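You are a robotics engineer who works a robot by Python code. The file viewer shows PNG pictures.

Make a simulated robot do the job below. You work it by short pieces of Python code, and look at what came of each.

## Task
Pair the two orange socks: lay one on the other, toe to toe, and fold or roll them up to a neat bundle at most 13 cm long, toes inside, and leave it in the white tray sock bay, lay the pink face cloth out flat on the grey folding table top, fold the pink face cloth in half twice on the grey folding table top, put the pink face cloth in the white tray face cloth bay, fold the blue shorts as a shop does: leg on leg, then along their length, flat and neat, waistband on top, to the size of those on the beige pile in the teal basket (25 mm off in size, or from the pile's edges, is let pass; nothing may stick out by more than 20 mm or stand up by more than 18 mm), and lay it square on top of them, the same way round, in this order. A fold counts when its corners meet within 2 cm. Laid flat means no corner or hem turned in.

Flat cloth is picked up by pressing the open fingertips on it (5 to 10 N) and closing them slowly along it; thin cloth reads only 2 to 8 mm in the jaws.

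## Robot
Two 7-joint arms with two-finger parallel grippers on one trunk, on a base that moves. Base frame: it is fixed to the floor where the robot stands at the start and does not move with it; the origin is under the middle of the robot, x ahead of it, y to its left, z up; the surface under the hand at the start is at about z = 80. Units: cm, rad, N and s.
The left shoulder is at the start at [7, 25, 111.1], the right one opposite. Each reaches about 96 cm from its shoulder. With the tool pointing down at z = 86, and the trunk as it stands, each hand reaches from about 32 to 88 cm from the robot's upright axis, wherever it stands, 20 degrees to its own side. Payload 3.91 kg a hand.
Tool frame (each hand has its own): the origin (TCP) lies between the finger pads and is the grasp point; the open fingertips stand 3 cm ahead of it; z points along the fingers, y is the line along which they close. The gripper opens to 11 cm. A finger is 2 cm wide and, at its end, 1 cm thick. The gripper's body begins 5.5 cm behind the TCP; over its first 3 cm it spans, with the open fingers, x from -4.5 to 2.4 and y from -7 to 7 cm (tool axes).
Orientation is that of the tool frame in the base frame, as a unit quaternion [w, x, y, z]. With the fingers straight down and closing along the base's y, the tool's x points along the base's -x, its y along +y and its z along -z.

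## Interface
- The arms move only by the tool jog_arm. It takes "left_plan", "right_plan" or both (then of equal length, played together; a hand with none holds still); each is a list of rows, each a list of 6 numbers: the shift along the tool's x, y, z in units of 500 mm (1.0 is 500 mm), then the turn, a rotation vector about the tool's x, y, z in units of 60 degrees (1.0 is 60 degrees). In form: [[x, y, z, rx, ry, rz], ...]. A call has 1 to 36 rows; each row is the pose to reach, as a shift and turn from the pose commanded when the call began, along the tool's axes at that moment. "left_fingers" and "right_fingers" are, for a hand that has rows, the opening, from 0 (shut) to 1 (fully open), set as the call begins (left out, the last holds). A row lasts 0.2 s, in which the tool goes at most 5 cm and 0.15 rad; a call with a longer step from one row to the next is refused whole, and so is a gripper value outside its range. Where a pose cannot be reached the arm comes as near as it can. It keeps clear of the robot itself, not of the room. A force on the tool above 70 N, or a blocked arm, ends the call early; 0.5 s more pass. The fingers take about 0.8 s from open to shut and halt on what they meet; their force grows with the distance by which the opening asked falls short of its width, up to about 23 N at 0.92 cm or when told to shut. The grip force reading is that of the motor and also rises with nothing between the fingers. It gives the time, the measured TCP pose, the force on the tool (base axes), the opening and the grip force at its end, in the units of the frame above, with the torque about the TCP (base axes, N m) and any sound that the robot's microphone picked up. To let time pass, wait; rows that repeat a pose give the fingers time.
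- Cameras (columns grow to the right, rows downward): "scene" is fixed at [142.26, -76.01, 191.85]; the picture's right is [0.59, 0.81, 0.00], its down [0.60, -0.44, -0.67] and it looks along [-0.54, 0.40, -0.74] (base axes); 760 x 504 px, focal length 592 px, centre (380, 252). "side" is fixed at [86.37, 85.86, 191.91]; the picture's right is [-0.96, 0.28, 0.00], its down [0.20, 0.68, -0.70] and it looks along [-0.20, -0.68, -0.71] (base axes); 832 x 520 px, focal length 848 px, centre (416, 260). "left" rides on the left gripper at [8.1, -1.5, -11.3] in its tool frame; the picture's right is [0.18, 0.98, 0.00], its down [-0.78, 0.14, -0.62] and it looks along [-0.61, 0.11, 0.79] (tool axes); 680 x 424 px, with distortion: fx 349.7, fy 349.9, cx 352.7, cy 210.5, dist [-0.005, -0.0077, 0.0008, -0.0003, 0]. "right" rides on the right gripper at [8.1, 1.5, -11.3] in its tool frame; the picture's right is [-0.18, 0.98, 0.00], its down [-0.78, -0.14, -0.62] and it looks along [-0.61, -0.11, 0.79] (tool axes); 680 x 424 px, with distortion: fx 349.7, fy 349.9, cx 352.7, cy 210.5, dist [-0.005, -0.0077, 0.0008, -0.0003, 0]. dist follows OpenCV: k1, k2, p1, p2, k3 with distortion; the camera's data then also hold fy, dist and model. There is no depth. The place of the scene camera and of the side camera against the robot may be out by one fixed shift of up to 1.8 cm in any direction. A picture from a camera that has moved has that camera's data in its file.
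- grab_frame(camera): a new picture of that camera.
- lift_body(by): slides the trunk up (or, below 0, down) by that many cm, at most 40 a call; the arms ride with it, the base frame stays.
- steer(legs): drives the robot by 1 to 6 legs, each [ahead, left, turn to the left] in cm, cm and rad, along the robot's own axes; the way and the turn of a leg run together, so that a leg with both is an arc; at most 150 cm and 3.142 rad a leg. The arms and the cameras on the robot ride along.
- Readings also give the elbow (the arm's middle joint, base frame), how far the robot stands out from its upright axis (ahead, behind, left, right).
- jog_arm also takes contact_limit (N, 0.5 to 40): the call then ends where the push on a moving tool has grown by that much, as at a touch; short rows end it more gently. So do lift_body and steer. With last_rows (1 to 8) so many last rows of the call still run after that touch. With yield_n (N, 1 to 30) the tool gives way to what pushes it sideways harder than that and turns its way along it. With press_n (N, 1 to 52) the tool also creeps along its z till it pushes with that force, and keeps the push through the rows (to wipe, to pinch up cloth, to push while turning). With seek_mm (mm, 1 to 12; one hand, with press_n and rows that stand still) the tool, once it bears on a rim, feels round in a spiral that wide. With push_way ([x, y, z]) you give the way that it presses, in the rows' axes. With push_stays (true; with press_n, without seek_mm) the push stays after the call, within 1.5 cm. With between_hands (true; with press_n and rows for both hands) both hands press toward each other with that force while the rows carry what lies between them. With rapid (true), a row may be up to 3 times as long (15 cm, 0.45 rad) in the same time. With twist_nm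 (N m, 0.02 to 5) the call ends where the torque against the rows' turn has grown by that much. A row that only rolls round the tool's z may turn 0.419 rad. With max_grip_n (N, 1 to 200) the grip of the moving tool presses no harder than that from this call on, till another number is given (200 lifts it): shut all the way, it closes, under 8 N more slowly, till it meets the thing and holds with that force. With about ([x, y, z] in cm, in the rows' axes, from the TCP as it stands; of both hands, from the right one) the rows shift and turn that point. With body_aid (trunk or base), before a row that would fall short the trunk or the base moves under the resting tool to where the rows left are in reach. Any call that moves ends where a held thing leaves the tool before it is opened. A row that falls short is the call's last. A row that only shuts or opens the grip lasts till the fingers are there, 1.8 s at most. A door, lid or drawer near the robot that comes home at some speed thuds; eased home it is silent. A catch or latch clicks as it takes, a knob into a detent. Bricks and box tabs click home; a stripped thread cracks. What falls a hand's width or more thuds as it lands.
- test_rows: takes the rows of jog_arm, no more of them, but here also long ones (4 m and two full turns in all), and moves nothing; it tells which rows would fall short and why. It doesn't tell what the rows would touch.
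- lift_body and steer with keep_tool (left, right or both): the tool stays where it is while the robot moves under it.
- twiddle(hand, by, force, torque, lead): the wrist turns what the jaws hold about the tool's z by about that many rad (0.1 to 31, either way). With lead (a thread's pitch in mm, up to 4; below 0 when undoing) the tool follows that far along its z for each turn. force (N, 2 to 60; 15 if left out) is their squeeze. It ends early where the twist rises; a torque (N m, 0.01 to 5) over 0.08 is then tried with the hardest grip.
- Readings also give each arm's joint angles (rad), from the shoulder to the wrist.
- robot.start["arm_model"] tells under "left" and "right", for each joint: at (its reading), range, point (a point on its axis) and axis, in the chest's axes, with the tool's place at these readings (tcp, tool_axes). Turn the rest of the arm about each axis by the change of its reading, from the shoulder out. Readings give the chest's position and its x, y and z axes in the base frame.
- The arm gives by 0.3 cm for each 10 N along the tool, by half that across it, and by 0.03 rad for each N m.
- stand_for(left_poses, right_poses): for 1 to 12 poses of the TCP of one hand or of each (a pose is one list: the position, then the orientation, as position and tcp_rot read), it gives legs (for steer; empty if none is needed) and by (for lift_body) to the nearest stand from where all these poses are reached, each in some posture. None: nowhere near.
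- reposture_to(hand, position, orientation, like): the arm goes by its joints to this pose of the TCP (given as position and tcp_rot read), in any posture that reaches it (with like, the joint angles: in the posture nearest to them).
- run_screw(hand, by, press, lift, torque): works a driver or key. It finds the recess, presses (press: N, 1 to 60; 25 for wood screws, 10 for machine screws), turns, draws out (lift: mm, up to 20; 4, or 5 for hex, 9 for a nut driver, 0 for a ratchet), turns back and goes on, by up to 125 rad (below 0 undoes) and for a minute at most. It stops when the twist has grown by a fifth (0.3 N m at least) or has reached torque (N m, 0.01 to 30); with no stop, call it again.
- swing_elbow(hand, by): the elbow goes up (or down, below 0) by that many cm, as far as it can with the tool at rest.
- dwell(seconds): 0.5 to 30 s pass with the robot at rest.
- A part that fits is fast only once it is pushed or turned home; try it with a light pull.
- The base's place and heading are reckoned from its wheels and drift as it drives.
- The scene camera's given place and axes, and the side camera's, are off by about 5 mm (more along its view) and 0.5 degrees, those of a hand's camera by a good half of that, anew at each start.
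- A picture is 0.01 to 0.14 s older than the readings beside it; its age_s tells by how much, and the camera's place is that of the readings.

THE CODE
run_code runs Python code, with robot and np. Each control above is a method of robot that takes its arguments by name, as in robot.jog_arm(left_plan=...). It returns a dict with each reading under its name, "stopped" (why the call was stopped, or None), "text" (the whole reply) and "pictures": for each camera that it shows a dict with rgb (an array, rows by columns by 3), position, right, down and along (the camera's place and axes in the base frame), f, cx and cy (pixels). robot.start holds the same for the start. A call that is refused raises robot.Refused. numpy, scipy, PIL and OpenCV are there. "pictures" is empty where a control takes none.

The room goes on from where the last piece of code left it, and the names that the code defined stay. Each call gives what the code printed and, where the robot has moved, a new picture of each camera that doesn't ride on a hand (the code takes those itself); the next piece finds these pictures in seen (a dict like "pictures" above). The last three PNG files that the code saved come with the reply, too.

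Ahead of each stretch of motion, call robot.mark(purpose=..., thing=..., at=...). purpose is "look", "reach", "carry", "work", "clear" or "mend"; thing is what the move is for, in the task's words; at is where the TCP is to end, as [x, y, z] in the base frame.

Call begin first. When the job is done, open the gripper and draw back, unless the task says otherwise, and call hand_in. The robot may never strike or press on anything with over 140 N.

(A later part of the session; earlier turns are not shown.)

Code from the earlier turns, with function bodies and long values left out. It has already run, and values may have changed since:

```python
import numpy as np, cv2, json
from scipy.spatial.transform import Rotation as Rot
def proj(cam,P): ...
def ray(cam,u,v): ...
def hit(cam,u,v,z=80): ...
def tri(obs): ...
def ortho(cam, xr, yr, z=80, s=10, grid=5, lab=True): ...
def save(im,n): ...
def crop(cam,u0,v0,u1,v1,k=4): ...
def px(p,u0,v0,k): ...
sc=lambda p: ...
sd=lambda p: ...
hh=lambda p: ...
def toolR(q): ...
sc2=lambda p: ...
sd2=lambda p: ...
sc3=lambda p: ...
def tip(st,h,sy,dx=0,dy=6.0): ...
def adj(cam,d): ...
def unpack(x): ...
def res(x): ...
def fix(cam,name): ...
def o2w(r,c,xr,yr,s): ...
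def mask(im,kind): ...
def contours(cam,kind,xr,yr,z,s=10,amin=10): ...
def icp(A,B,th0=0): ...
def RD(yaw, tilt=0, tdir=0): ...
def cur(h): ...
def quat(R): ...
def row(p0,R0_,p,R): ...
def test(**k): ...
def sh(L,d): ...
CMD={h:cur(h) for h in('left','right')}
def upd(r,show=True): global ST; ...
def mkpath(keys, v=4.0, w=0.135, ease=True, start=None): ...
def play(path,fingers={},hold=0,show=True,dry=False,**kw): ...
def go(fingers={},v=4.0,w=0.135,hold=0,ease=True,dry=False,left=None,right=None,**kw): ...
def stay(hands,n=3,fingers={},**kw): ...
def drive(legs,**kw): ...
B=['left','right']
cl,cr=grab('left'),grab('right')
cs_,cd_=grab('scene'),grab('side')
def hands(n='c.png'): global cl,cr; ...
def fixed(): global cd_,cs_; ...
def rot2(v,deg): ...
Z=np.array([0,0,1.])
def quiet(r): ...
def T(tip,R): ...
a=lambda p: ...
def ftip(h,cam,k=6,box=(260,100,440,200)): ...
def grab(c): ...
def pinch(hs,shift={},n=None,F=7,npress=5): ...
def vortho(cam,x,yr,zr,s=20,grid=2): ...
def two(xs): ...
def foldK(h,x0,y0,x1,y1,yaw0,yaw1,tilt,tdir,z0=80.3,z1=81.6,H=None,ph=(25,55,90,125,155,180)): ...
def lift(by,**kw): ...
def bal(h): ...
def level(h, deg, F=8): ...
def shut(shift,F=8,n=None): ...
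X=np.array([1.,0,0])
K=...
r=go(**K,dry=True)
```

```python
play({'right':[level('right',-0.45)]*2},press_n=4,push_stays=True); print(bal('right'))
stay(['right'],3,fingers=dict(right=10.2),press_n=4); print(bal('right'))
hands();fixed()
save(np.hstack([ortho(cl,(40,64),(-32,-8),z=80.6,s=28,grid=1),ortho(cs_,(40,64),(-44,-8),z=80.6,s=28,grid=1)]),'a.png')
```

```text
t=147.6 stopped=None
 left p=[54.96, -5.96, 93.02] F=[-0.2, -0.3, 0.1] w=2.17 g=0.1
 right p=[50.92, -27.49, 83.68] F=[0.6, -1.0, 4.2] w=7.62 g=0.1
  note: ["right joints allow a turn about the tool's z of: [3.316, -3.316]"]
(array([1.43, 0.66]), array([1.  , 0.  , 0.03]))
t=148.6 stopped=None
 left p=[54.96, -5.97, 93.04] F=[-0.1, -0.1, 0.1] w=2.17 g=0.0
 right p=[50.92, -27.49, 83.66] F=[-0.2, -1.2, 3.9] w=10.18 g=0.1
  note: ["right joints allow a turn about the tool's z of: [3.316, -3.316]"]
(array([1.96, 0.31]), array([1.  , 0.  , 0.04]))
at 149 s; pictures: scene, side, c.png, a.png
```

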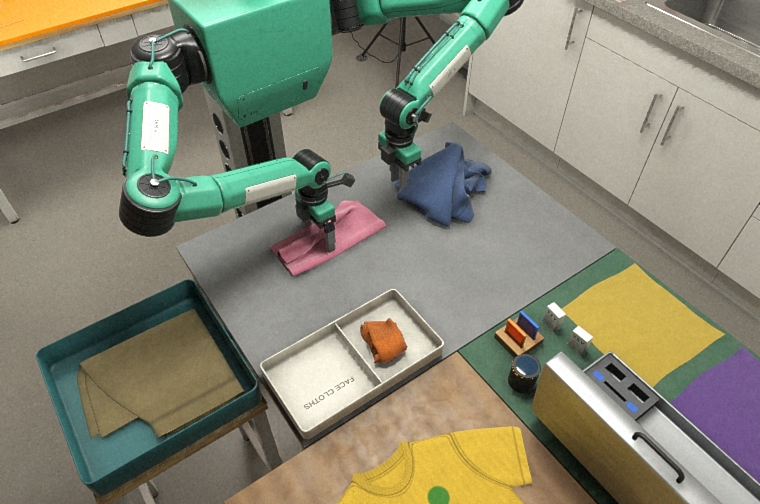

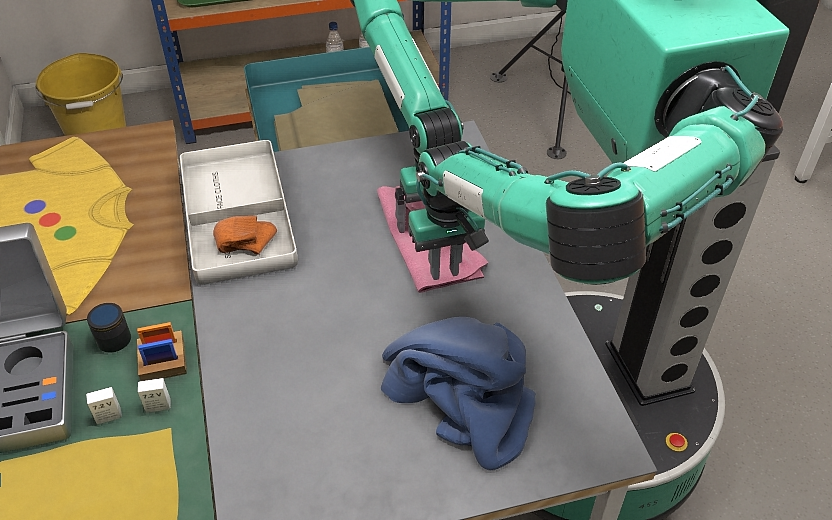

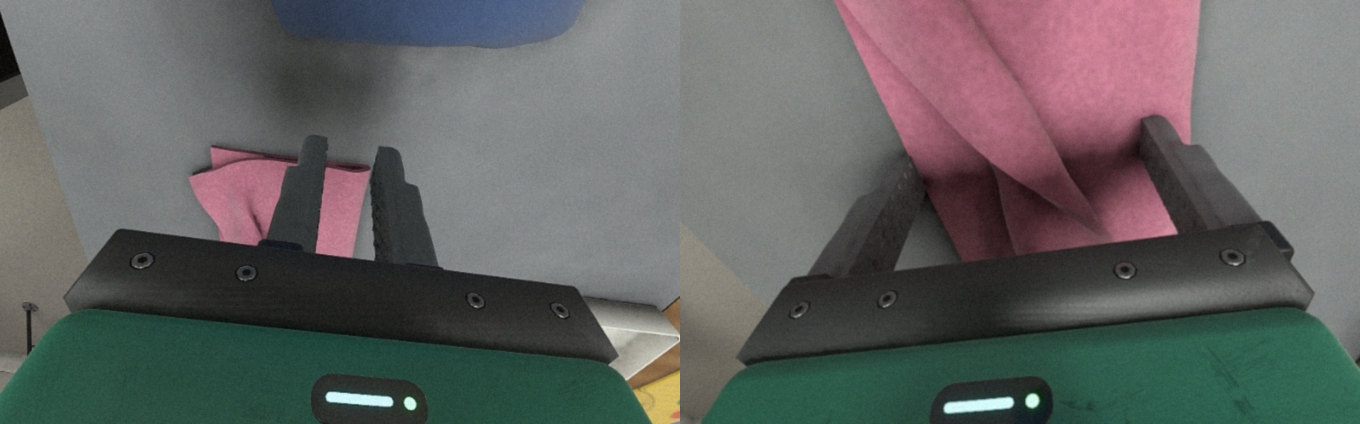

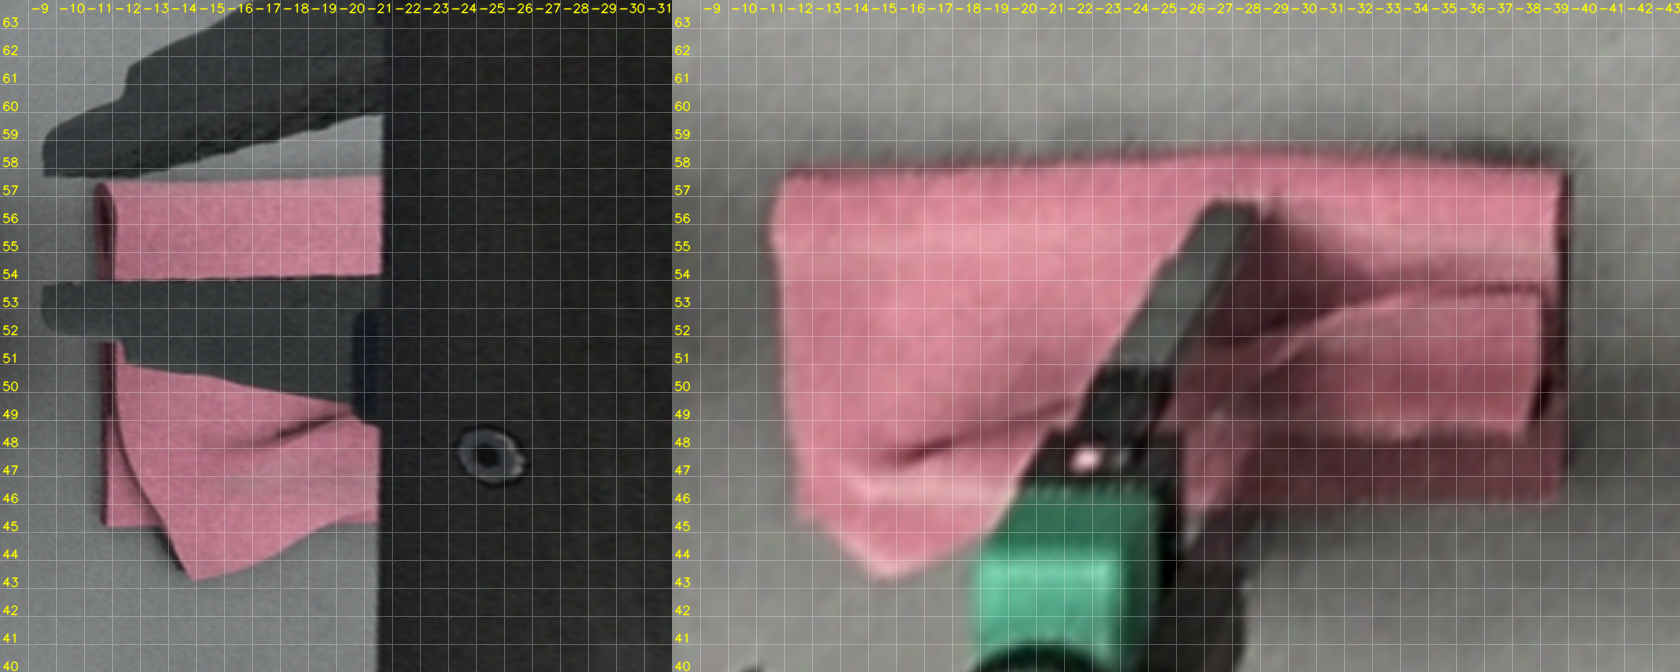

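```python
def FTP(face,R,w,side=1):
    # pose so that the inner edge of the fingertip on the tool's side*y is at 'face'
    return (np.array(face,float)-3*R[:,2]-side*w/2*R[:,1],R)
Rs=RD(-90,5,180); w=7.0
robot.mark(purpose='mend',thing='turned hem of the pink face cloth',at=[42,-37,86.5])
p0,R_=CMD['right']
play({'right':[(p0+Z*1.2,R_),(p0+Z*2.8,R_)]})
go(right=[FTP((56,-35,83.6),Rs,w),FTP((55.8,-36.8,81.5),Rs,w),FTP((53,-36.8,81.3),Rs,w),FTP((49.5,-36.8,81.3),Rs,w),FTP((47,-36.8,81.9),Rs,w),FTP((45,-36.8,84.5),Rs,w)],fingers=dict(right=w),v=1.5)
hands();fixed()
save(np.hstack([ortho(cl,(40,64),(-32,-8),z=80.6,s=28,grid=1),ortho(cs_,(40,64),(-44,-8),z=80.6,s=28,grid=1)]),'a.png')
```

```text
t=149.4 stopped=None
 left p=[54.95, -5.96, 93.04] F=[0.1, -0.2, 0.1] w=2.17 g=0.1
 right p=[50.9, -27.52, 86.4] F=[-0.1, -0.4, -0.3] w=10.22 g=0.0
  note: ["right joints allow a turn about the tool's z of: [2.967, -3.142]"]
t=153.1 stopped=None
 left p=[54.97, -6.0, 93.03] F=[-0.4, -0.3, -0.1] w=2.17 g=0.1
 right p=[41.75, -36.83, 87.83] F=[-0.1, -0.7, -0.3] w=7.03 g=0.0
  note: ["right joints allow a turn about the tool's z of: [2.967, -3.142]"]
at 153 s; pictures: scene, side, c.png, a.png
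```

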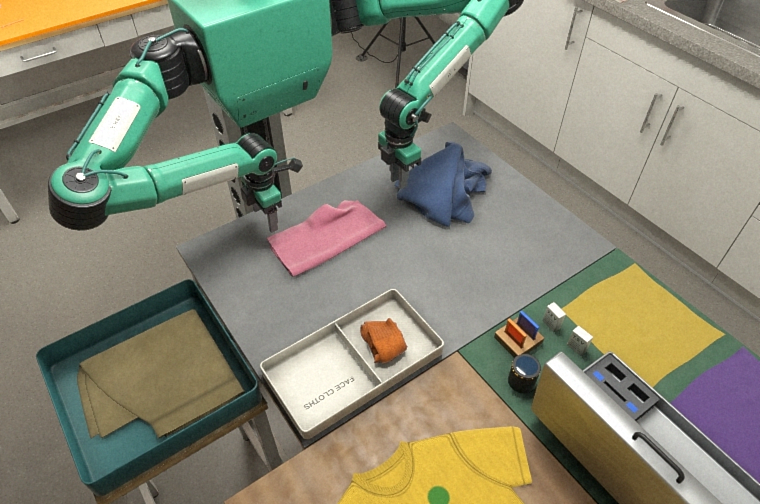

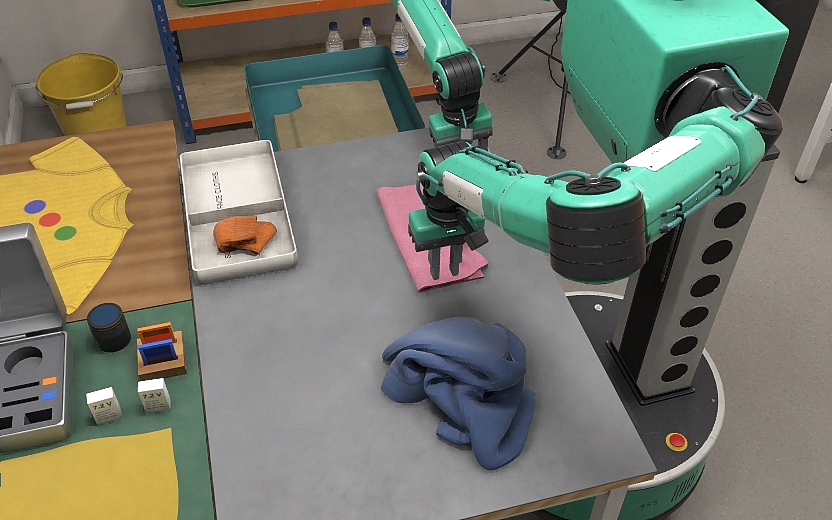

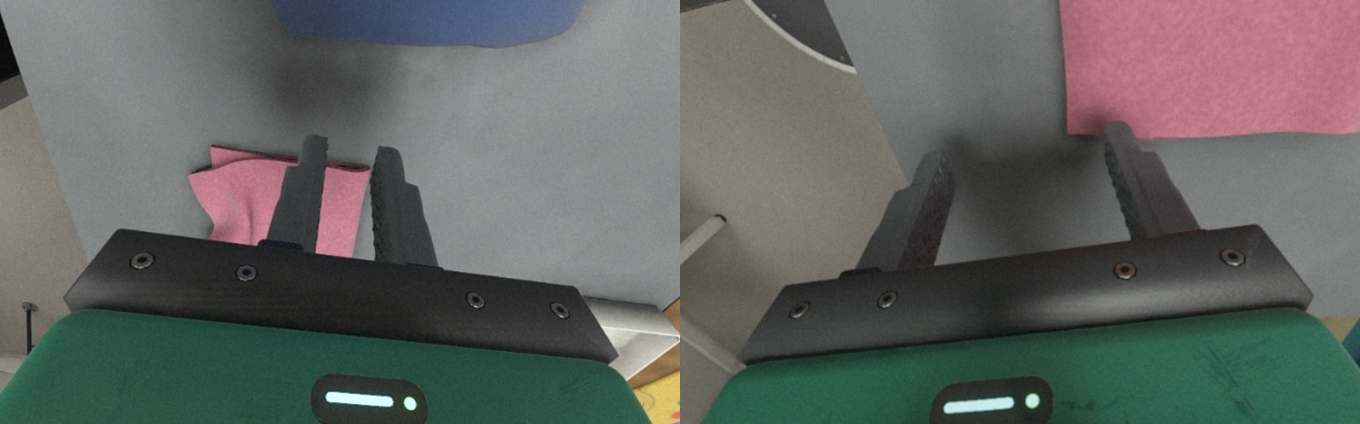

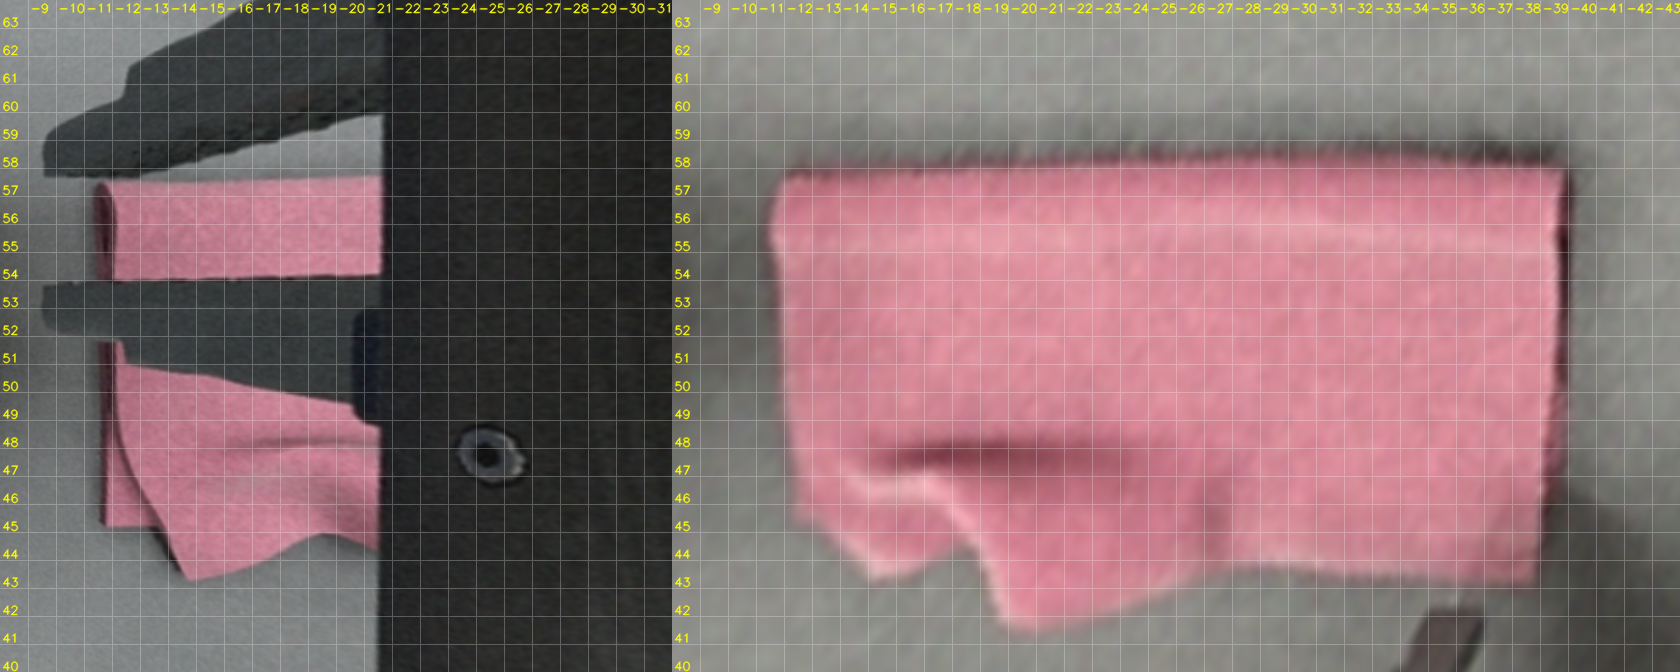

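```python
robot.mark(purpose='mend',thing='top layer of the pink face cloth',at=[51.5,-36.6,84.3])
go(right=[FTP((50,-36.6,83.5),Rs,w),FTP((51.3,-36.6,81.2),Rs,w)],v=2)
stay(['right'],4,press_n=1.5,push_stays=True)
p0,R_=CMD['right']
play({'right':[(p0+X*0.35*(i+1),R_) for i in range(8)]},press_n=1.5)
hands();fixed()
save(np.hstack([ortho(cr,(40,64),(-44,-24),z=80.7,s=28,grid=1),ortho(cs_,(40,64),(-44,-8),z=80.6,s=28,grid=1)]),'a.png')
```

```text
t=154.7 stopped=None
 left p=[54.97, -5.99, 93.04] F=[0.2, 0.0, -0.2] w=2.17 g=0.1
 right p=[48.08, -36.67, 84.54] F=[0.3, 0.0, -0.4] w=7.03 g=0.0
  note: ["right joints allow a turn about the tool's z of: [3.142, -2.967]"]
t=155.8 stopped=None
 left p=[54.97, -6.0, 93.03] F=[0.1, -0.1, 0.0] w=2.17 g=0.0
 right p=[48.05, -36.63, 84.36] F=[0.0, -0.3, 0.7] w=7.03 g=0.1
  note: ["right joints allow a turn about the tool's z of: [3.142, -2.967]"]
t=157.8 stopped=None
 left p=[54.96, -5.99, 93.03] F=[0.2, 0.2, 0.0] w=2.17 g=0.0
 right p=[50.84, -36.64, 84.21] F=[-1.0, -0.2, 1.9] w=7.0 g=0.1
  note: ["right joints allow a turn about the tool's z of: [3.142, -2.793]"]
at 158 s; pictures: scene, side, c.png, a.png
```

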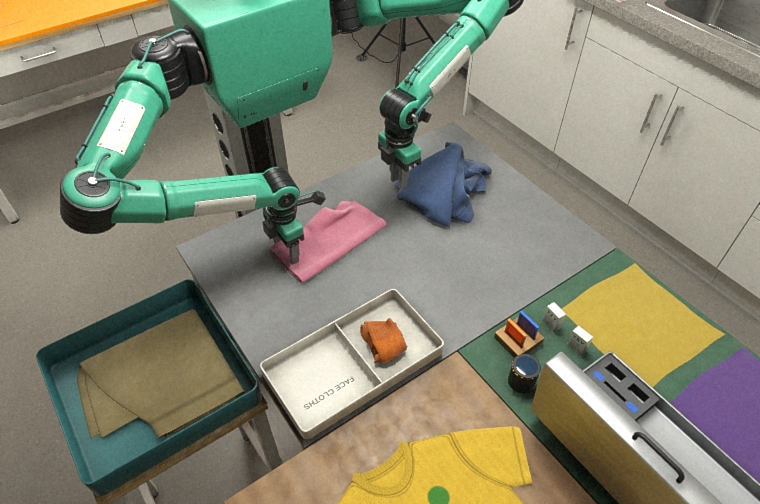

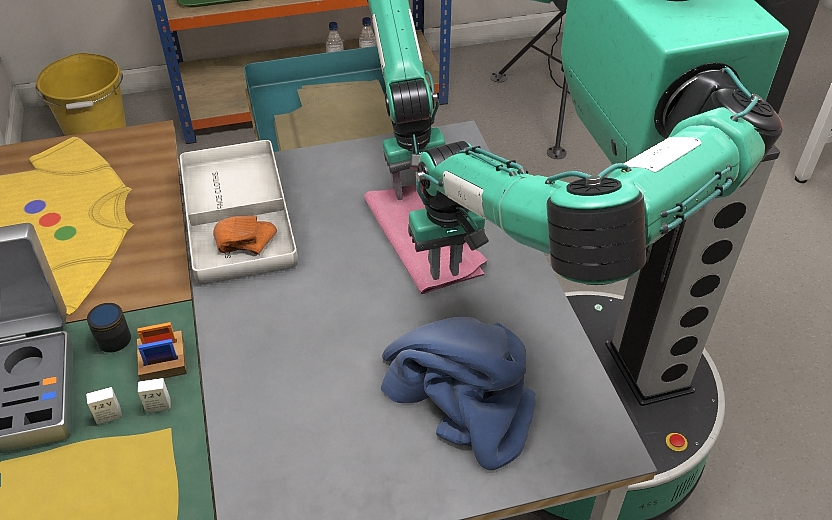

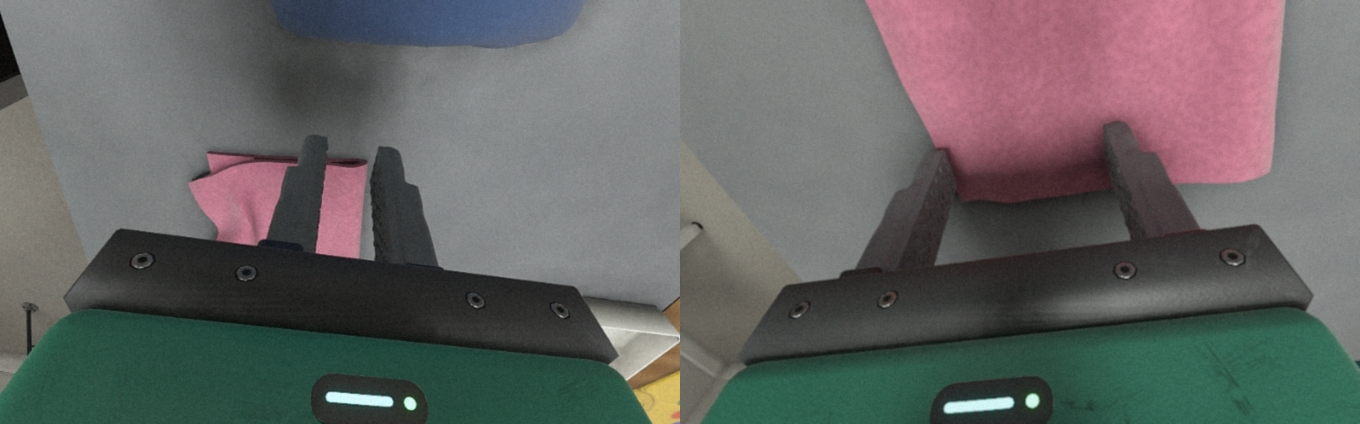

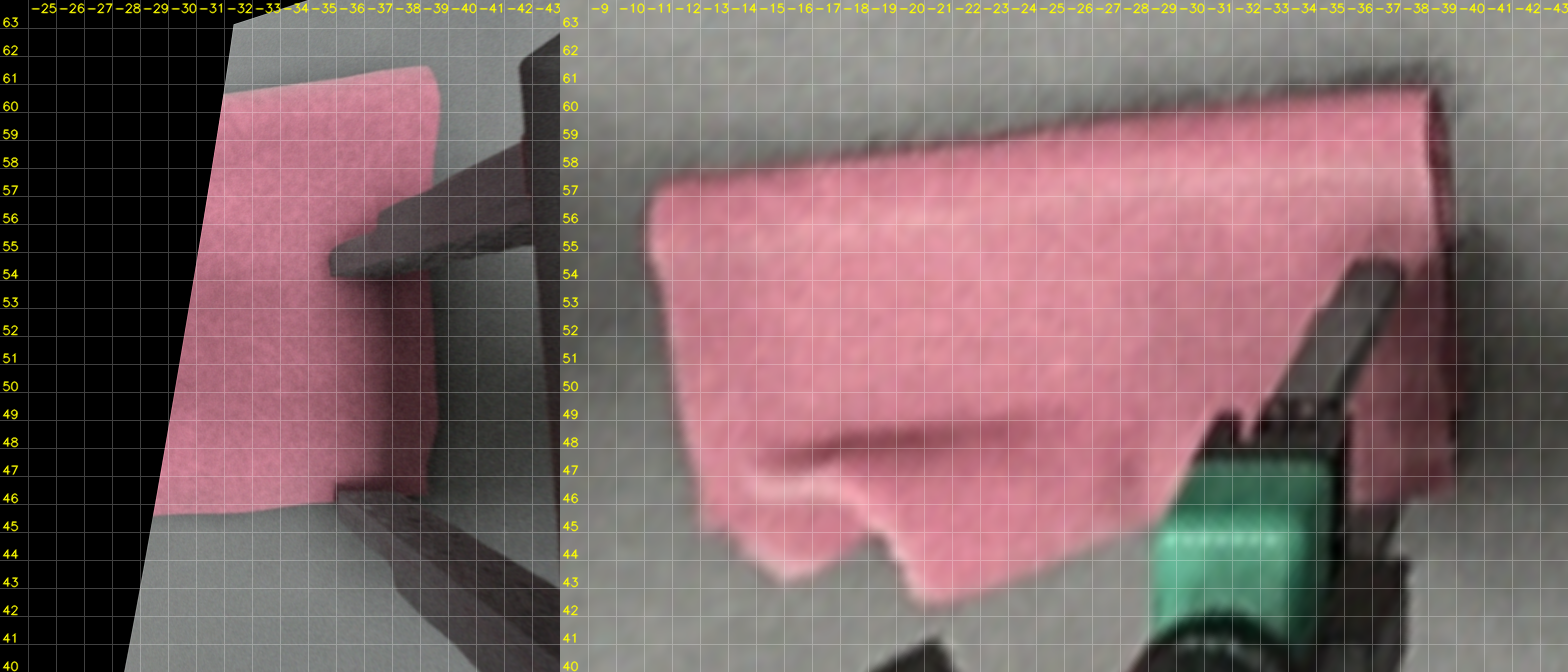

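```python
e=np.array([.129,-.992,0]); u=np.array([-.992,-.129,0]); ya=7.4
TR=np.array([46.3,-39.3,0]); TL=np.array([43.4,-15.2,0])
pRt=TR-u*1.3-e*2.8
Rl=RD(ya+16)@Rot.from_rotvec([np.radians(6),0,0]).as_matrix()   # +y finger lower
robot.mark(purpose='mend',thing='top corners of the pink face cloth',at=list(pRt+Z*83.5))
p0,R_=CMD['right']
K=dict(left=[((53,-8,92.5),RD(-70)),((47,-13,89.5),RD(0)),FTP((44.5,-16.1,83),Rl,3.9)],right=[(p0+Z*3,R_),(pRt+Z*87.5,RD(-160)),(pRt+Z*85.3,RD(ya-180))])
r=go(**K,dry=True)
if 'every row' in r['text']:
    go(**K,fingers=dict(left=3.9,right=3.9))
    hands();fixed()
    save(np.hstack([ortho(cl,(38,56),(-26,-8),z=80.4,s=36,grid=1),ortho(cr,(40,58),(-46,-28),z=80.55,s=36,grid=1)]),'a.png')
```

```text
17 rows: every row is in reach
t=161.6 stopped=None
 left p=[45.09, -17.56, 86.15] F=[0.3, 0.2, -0.2] w=3.88 g=0.1
 right p=[47.25, -36.37, 85.19] F=[0.2, -0.2, -0.4] w=3.9 g=0.1
  note: ["left joints allow a turn about the tool's z of: [5.76, -0.698]", "right joints allow a turn about the tool's z of: [1.571, -4.538]"]
at 162 s; pictures: scene, side, c.png, a.png
```

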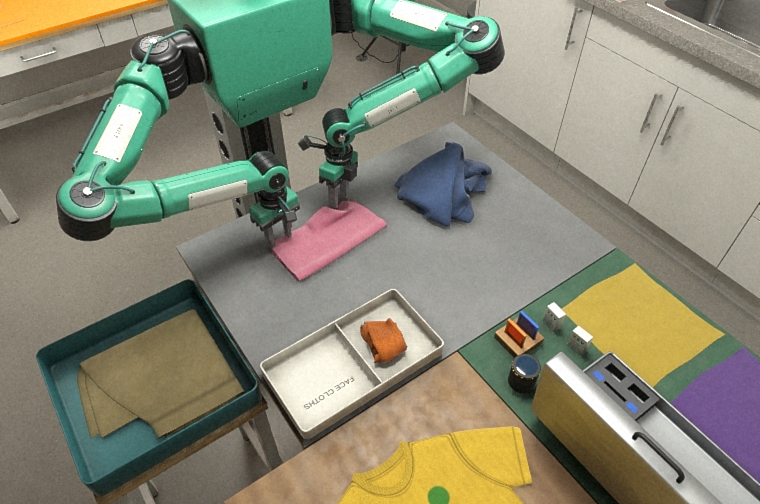

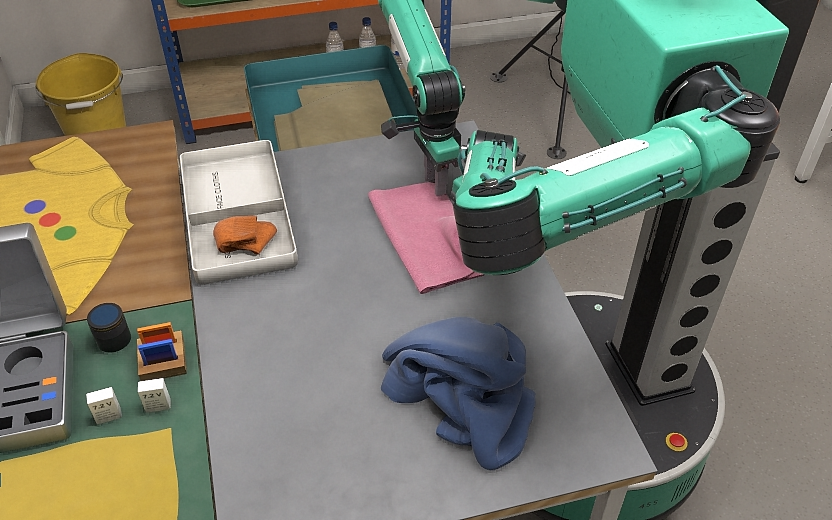

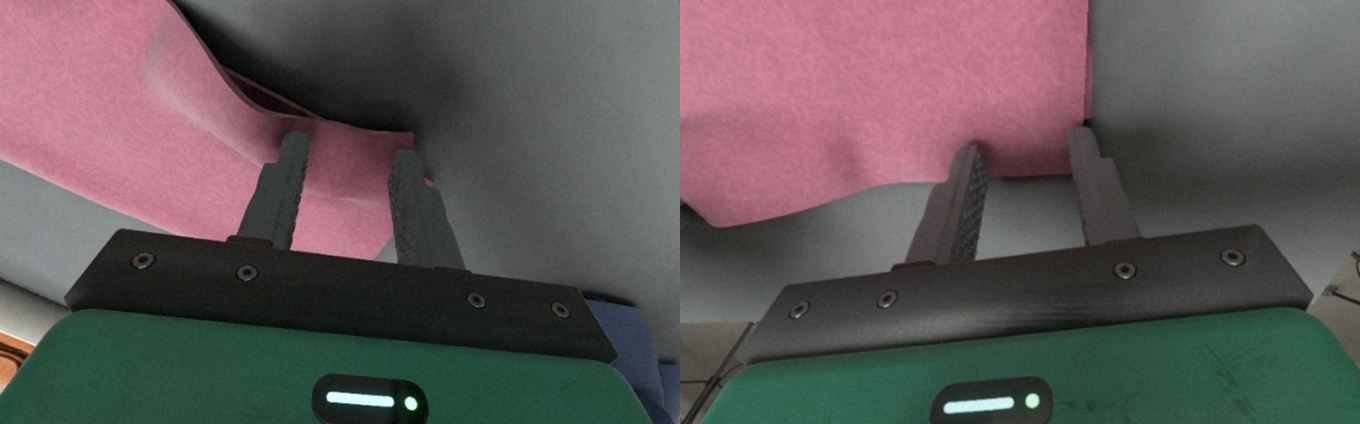

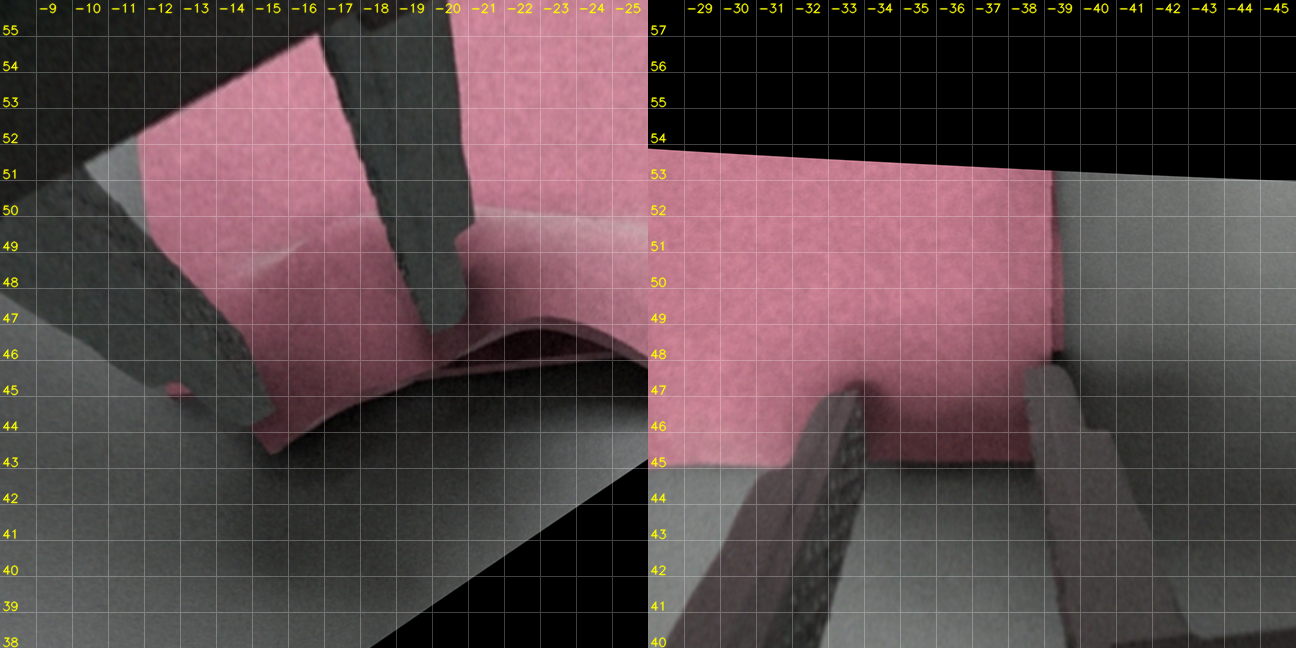

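```python
pRt=np.array([46.4,-36.4,0])
go(left=[FTP((44.35,-16.45,80.45),Rl,3.9)],right=[(pRt+Z*83.75,RD(-177))],v=1.2)
stay(B,4,press_n=3,push_stays=True)
zl=CMD['left'][0][2]-FTP((44.35,-16.45,80.45),Rl,3.9)[0][2]+80.45
Rl2=RD(ya)@Rot.from_rotvec([np.radians(6),0,0]).as_matrix()
go(left=[FTP((43.6,-13.1,zl),Rl2,3.9)],right=[CMD['right']],v=0.7,press_n=3)
print(bal('left'),bal('right'))
hands();fixed()
save(np.hstack([ortho(cl,(38,56),(-26,-8),z=80.4,s=36,grid=1),ortho(cs_,(38,62),(-44,-8),z=80.55,s=27,grid=1)]),'a.png')
```

```text
t=162.9 stopped=None
 left p=[44.98, -17.94, 83.69] F=[0.4, 0.2, 3.0] w=3.88 g=0.2
 right p=[46.41, -36.47, 83.74] F=[0.8, -0.1, 1.5] w=3.9 g=0.0
  note: ["left joints allow a turn about the tool's z of: [5.934, -1.222]", "right joints allow a turn about the tool's z of: [1.571, -4.712]"]
t=163.9 stopped=None
 left p=[44.98, -17.94, 83.69] F=[0.5, 0.4, 2.9] w=3.88 g=0.2
 right p=[46.43, -36.47, 83.69] F=[0.3, -0.9, 2.5] w=3.9 g=0.0
  note: ["left joints allow a turn about the tool's z of: [5.934, -1.222]", "right joints allow a turn about the tool's z of: [1.571, -4.712]"]
t=165.6 stopped=None
 left p=[43.83, -14.78, 83.6] F=[0.0, -1.3, 2.6] w=3.85 g=0.0
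 right p=[46.43, -36.43, 83.62] F=[0.3, -0.4, 4.4] w=3.9 g=0.2
  note: ["left joints allow a turn about the tool's z of: [5.585, -1.396]", "right joints allow a turn about the tool's z of: [1.571, -4.712]"]
(array([-0.85,  0.92]), array([-0.13,  0.99, -0.1 ])) (array([-0.08, -2.1 ]), array([ 0.06, -1.  , -0.  ]))
at 166 s; pictures: scene, side, c.png, a.png
```

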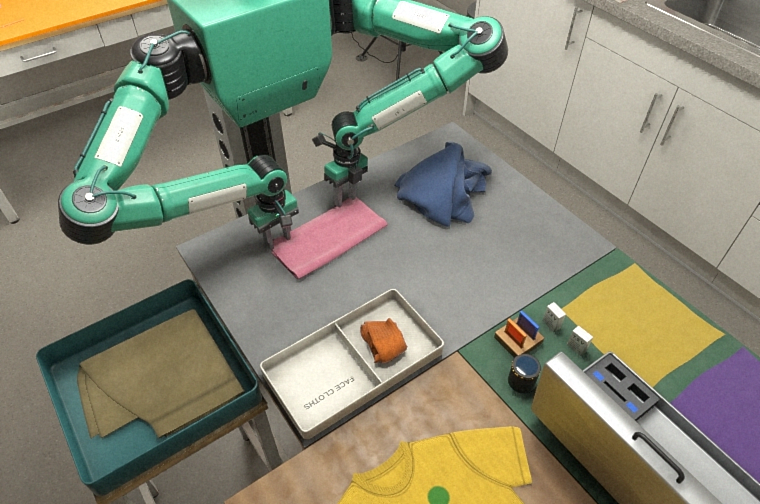

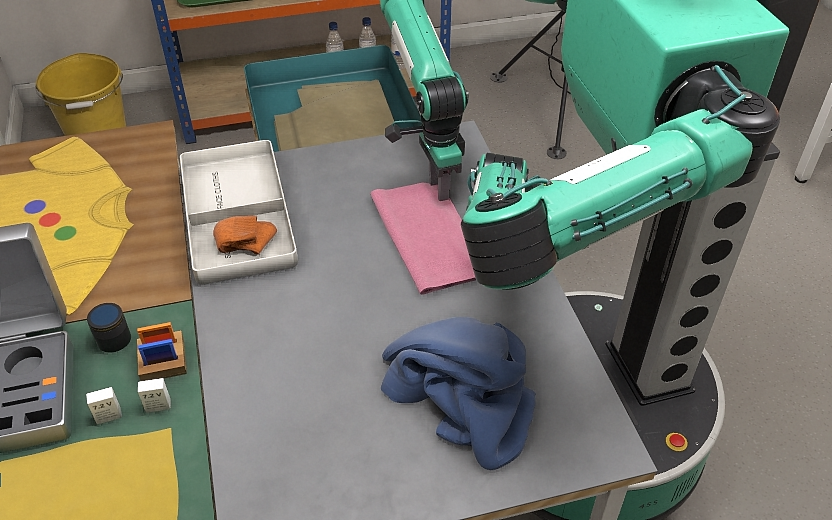

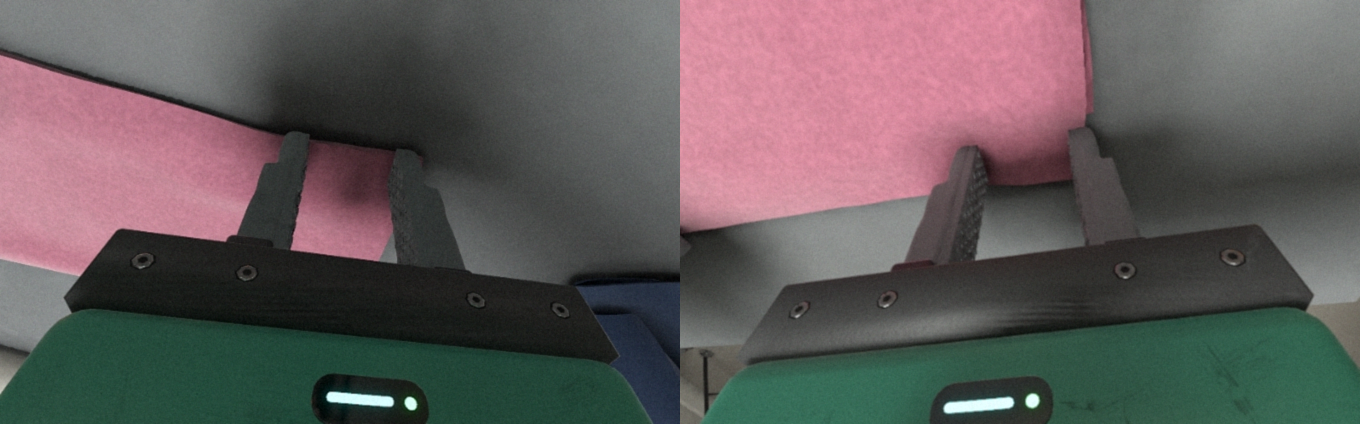

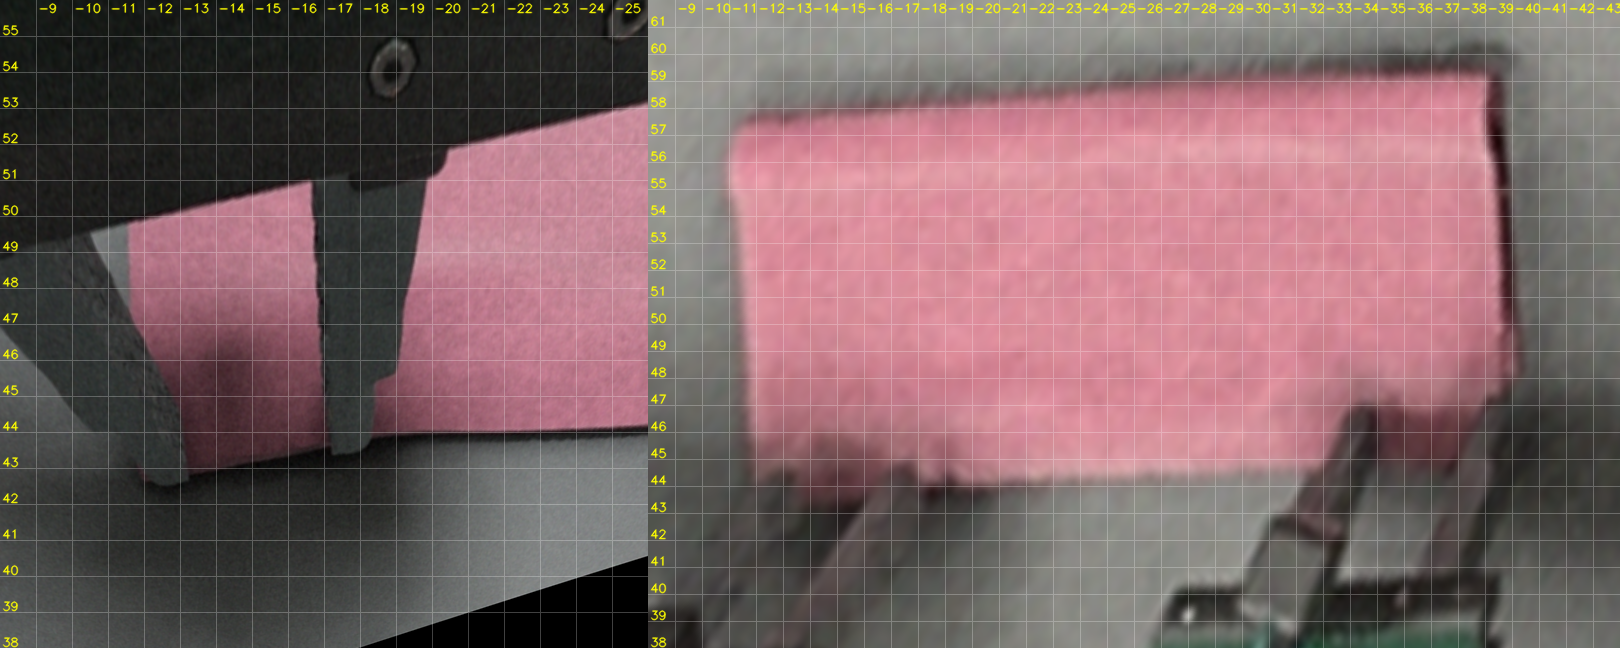

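```python
p,R_=CMD['left']; face=p+3*R_[:,2]+1.95*R_[:,1]; print(face)
play({'left':[FTP(face,RD(ya)@Rot.from_rotvec([np.radians(a),0,0]).as_matrix(),3.9) for a in(3,0.3,0.3,0.3,0.3)],'right':[level('right',0.8)]*5},press_n=7,push_stays=True)
bl,br=bal('left'),bal('right'); print(bl,br)
if abs(bl[0][1])>1.3 or abs(br[0][1])>1.3:
    play({h:[level(h,-np.sign(b[0][1])*0.8*(abs(b[0][1])>1.0))]*3 for h,b in(('left',bl),('right',br))},press_n=7,push_stays=True); print(bal('left'),bal('right'))
```

```text
[ 43.62061284 -13.16780815  80.41260381]
t=167.1 stopped=None
 left p=[43.82, -15.08, 83.33] F=[0.6, -0.1, 8.7] w=3.85 g=0.0
 right p=[46.38, -36.44, 83.58] F=[1.0, 0.4, 5.7] w=3.9 g=0.0
  note: ["left joints allow a turn about the tool's z of: [5.411, -1.396]", "right joints allow a turn about the tool's z of: [1.571, -4.712]"]
(array([-0.53, -0.49]), array([-0.13,  0.99, -0.  ])) (array([ 0.57, -0.95]), array([ 0.06, -1.  , -0.01]))
at 167 s; pictures: scene, side
```

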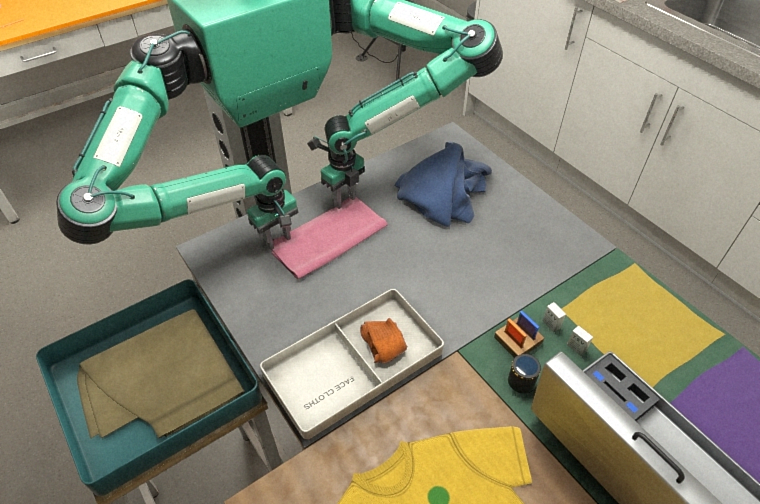

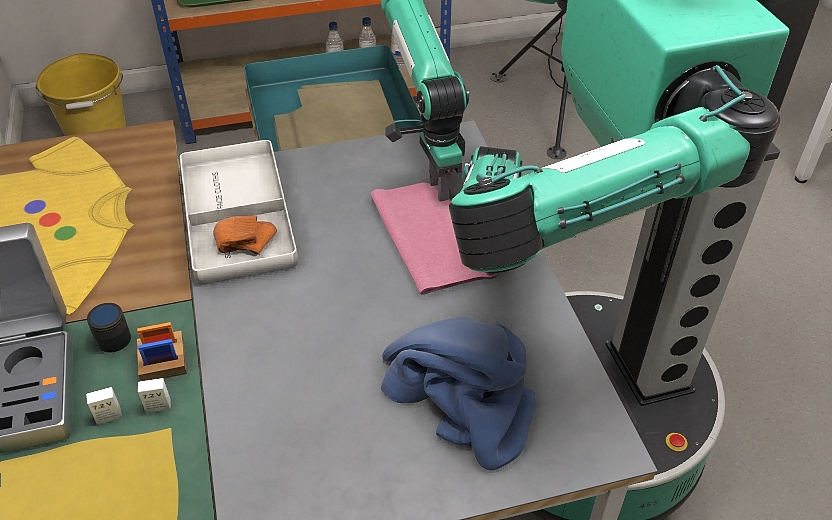

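```python
eL=-CMD['left'][1][:,1]*[1,1,0]; eR=-CMD['right'][1][:,1]*[1,1,0]
r=play({'left':[(CMD['left'][0]+eL*1.65+Z*1,CMD['left'][1])],'right':[(CMD['right'][0]+eR*1.65+Z*1,CMD['right'][1])]},dry=True)
shut(dict(left=eL*1.6,right=eR*1.6))
hands();fixed()
save(np.hstack([crop(cl,240,60,460,240,3),crop(cr,240,60,460,240,3)]),'a.png')
```

```text
1 rows: every row is in reach
t=170.2 stopped=None
 left p=[44.02, -16.59, 83.34] F=[-0.8, 0.7, 8.0] w=0.45 g=7.4
 right p=[46.29, -34.92, 83.57] F=[0.3, -1.3, 7.5] w=0.57 g=7.6
  note: ["left joints allow a turn about the tool's z of: [5.411, -1.396]", "right joints allow a turn about the tool's z of: [1.571, -4.887]"]
at 170 s; pictures: scene, side, c.png, a.png
```

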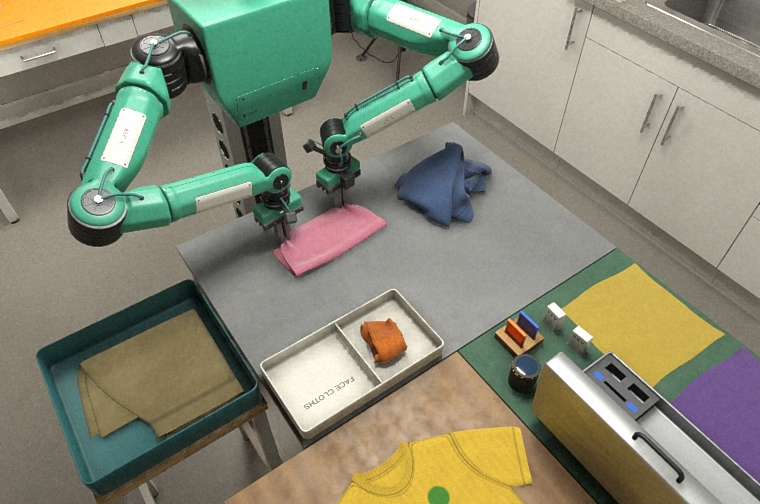

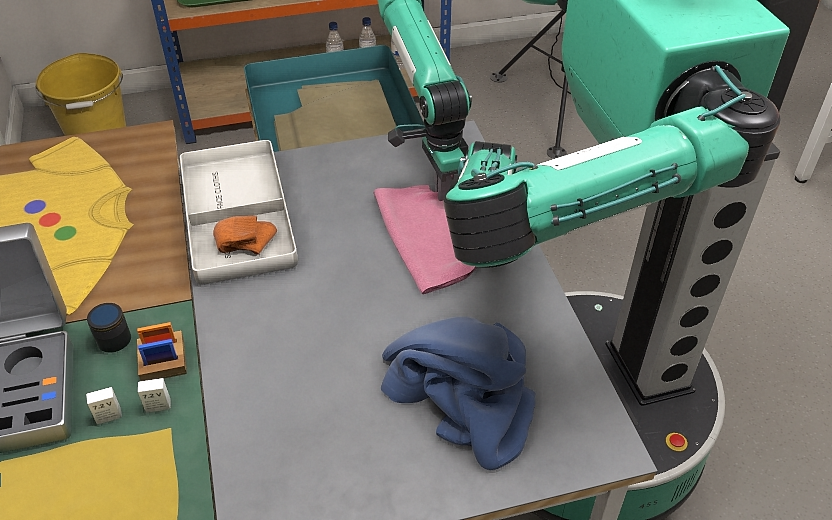

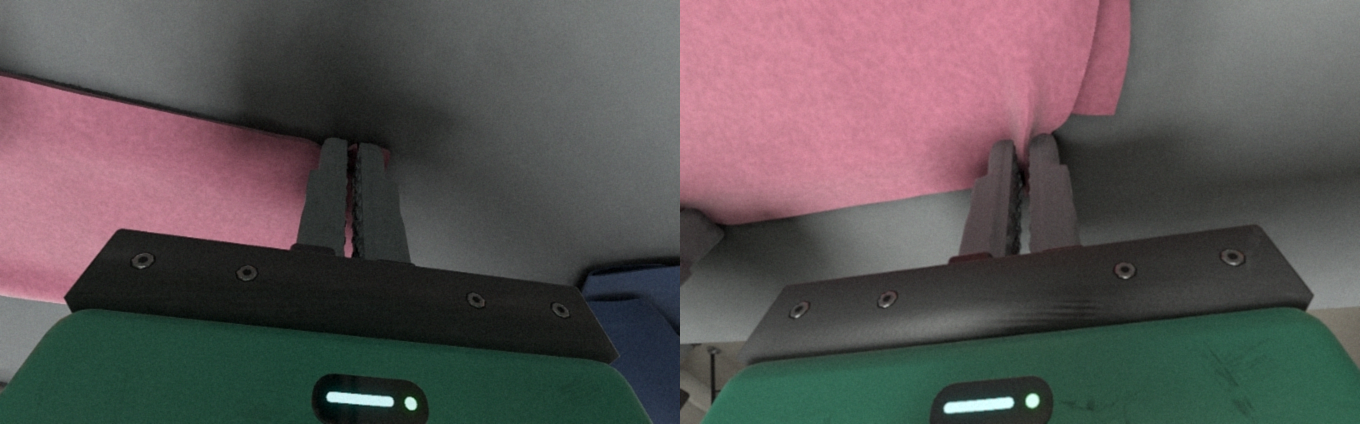

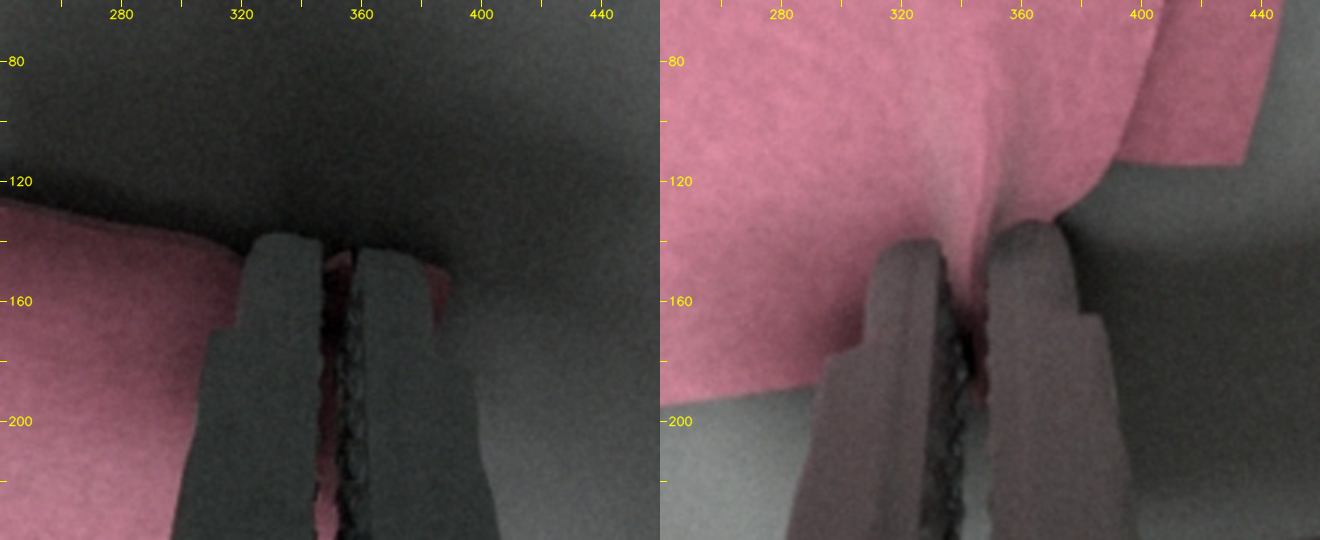

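```python
gL=CMD['left'][0].copy(); gR=CMD['right'][0].copy(); bk=np.array([.997,.07,0])
RL,RR=RD(5),RD(-176)
go(left=[(gL+bk*a+Z*z,RL) for a,z in((1.0,2.8),(5.5,7.8),(13.5,11.0))],right=[(gR+bk*a+Z*z,RR) for a,z in((1.0,2.7),(5.2,7.4),(13,10.2))],fingers=dict(left=0,right=0),max_grip_n=200,v=2)
hands();fixed()
save(np.hstack([ortho(cs_,(38,66),(-44,-8),z=80.3,s=22,grid=1),ortho(cd_,(38,66),(-44,-8),z=80.3,s=22,grid=1)]),'a.png')
save(np.hstack([ortho(cl,(38,60),(-30,-8),z=80.35,s=30,grid=1),ortho(cr,(40,62),(-46,-24),z=80.55,s=30,grid=1)]),'b.png')
```

```text
t=173.0 stopped=None
 left p=[57.45, -15.7, 94.11] F=[0.1, 0.0, 0.0] w=0.38 g=6.6
 right p=[59.31, -33.92, 93.45] F=[0.0, -0.2, -0.4] w=0.45 g=23.1
  note: ["left joints allow a turn about the tool's z of: [4.538, -1.396]", "right joints allow a turn about the tool's z of: [1.745, -4.189]"]
at 173 s; pictures: scene, side, c.png, a.png, b.png
```

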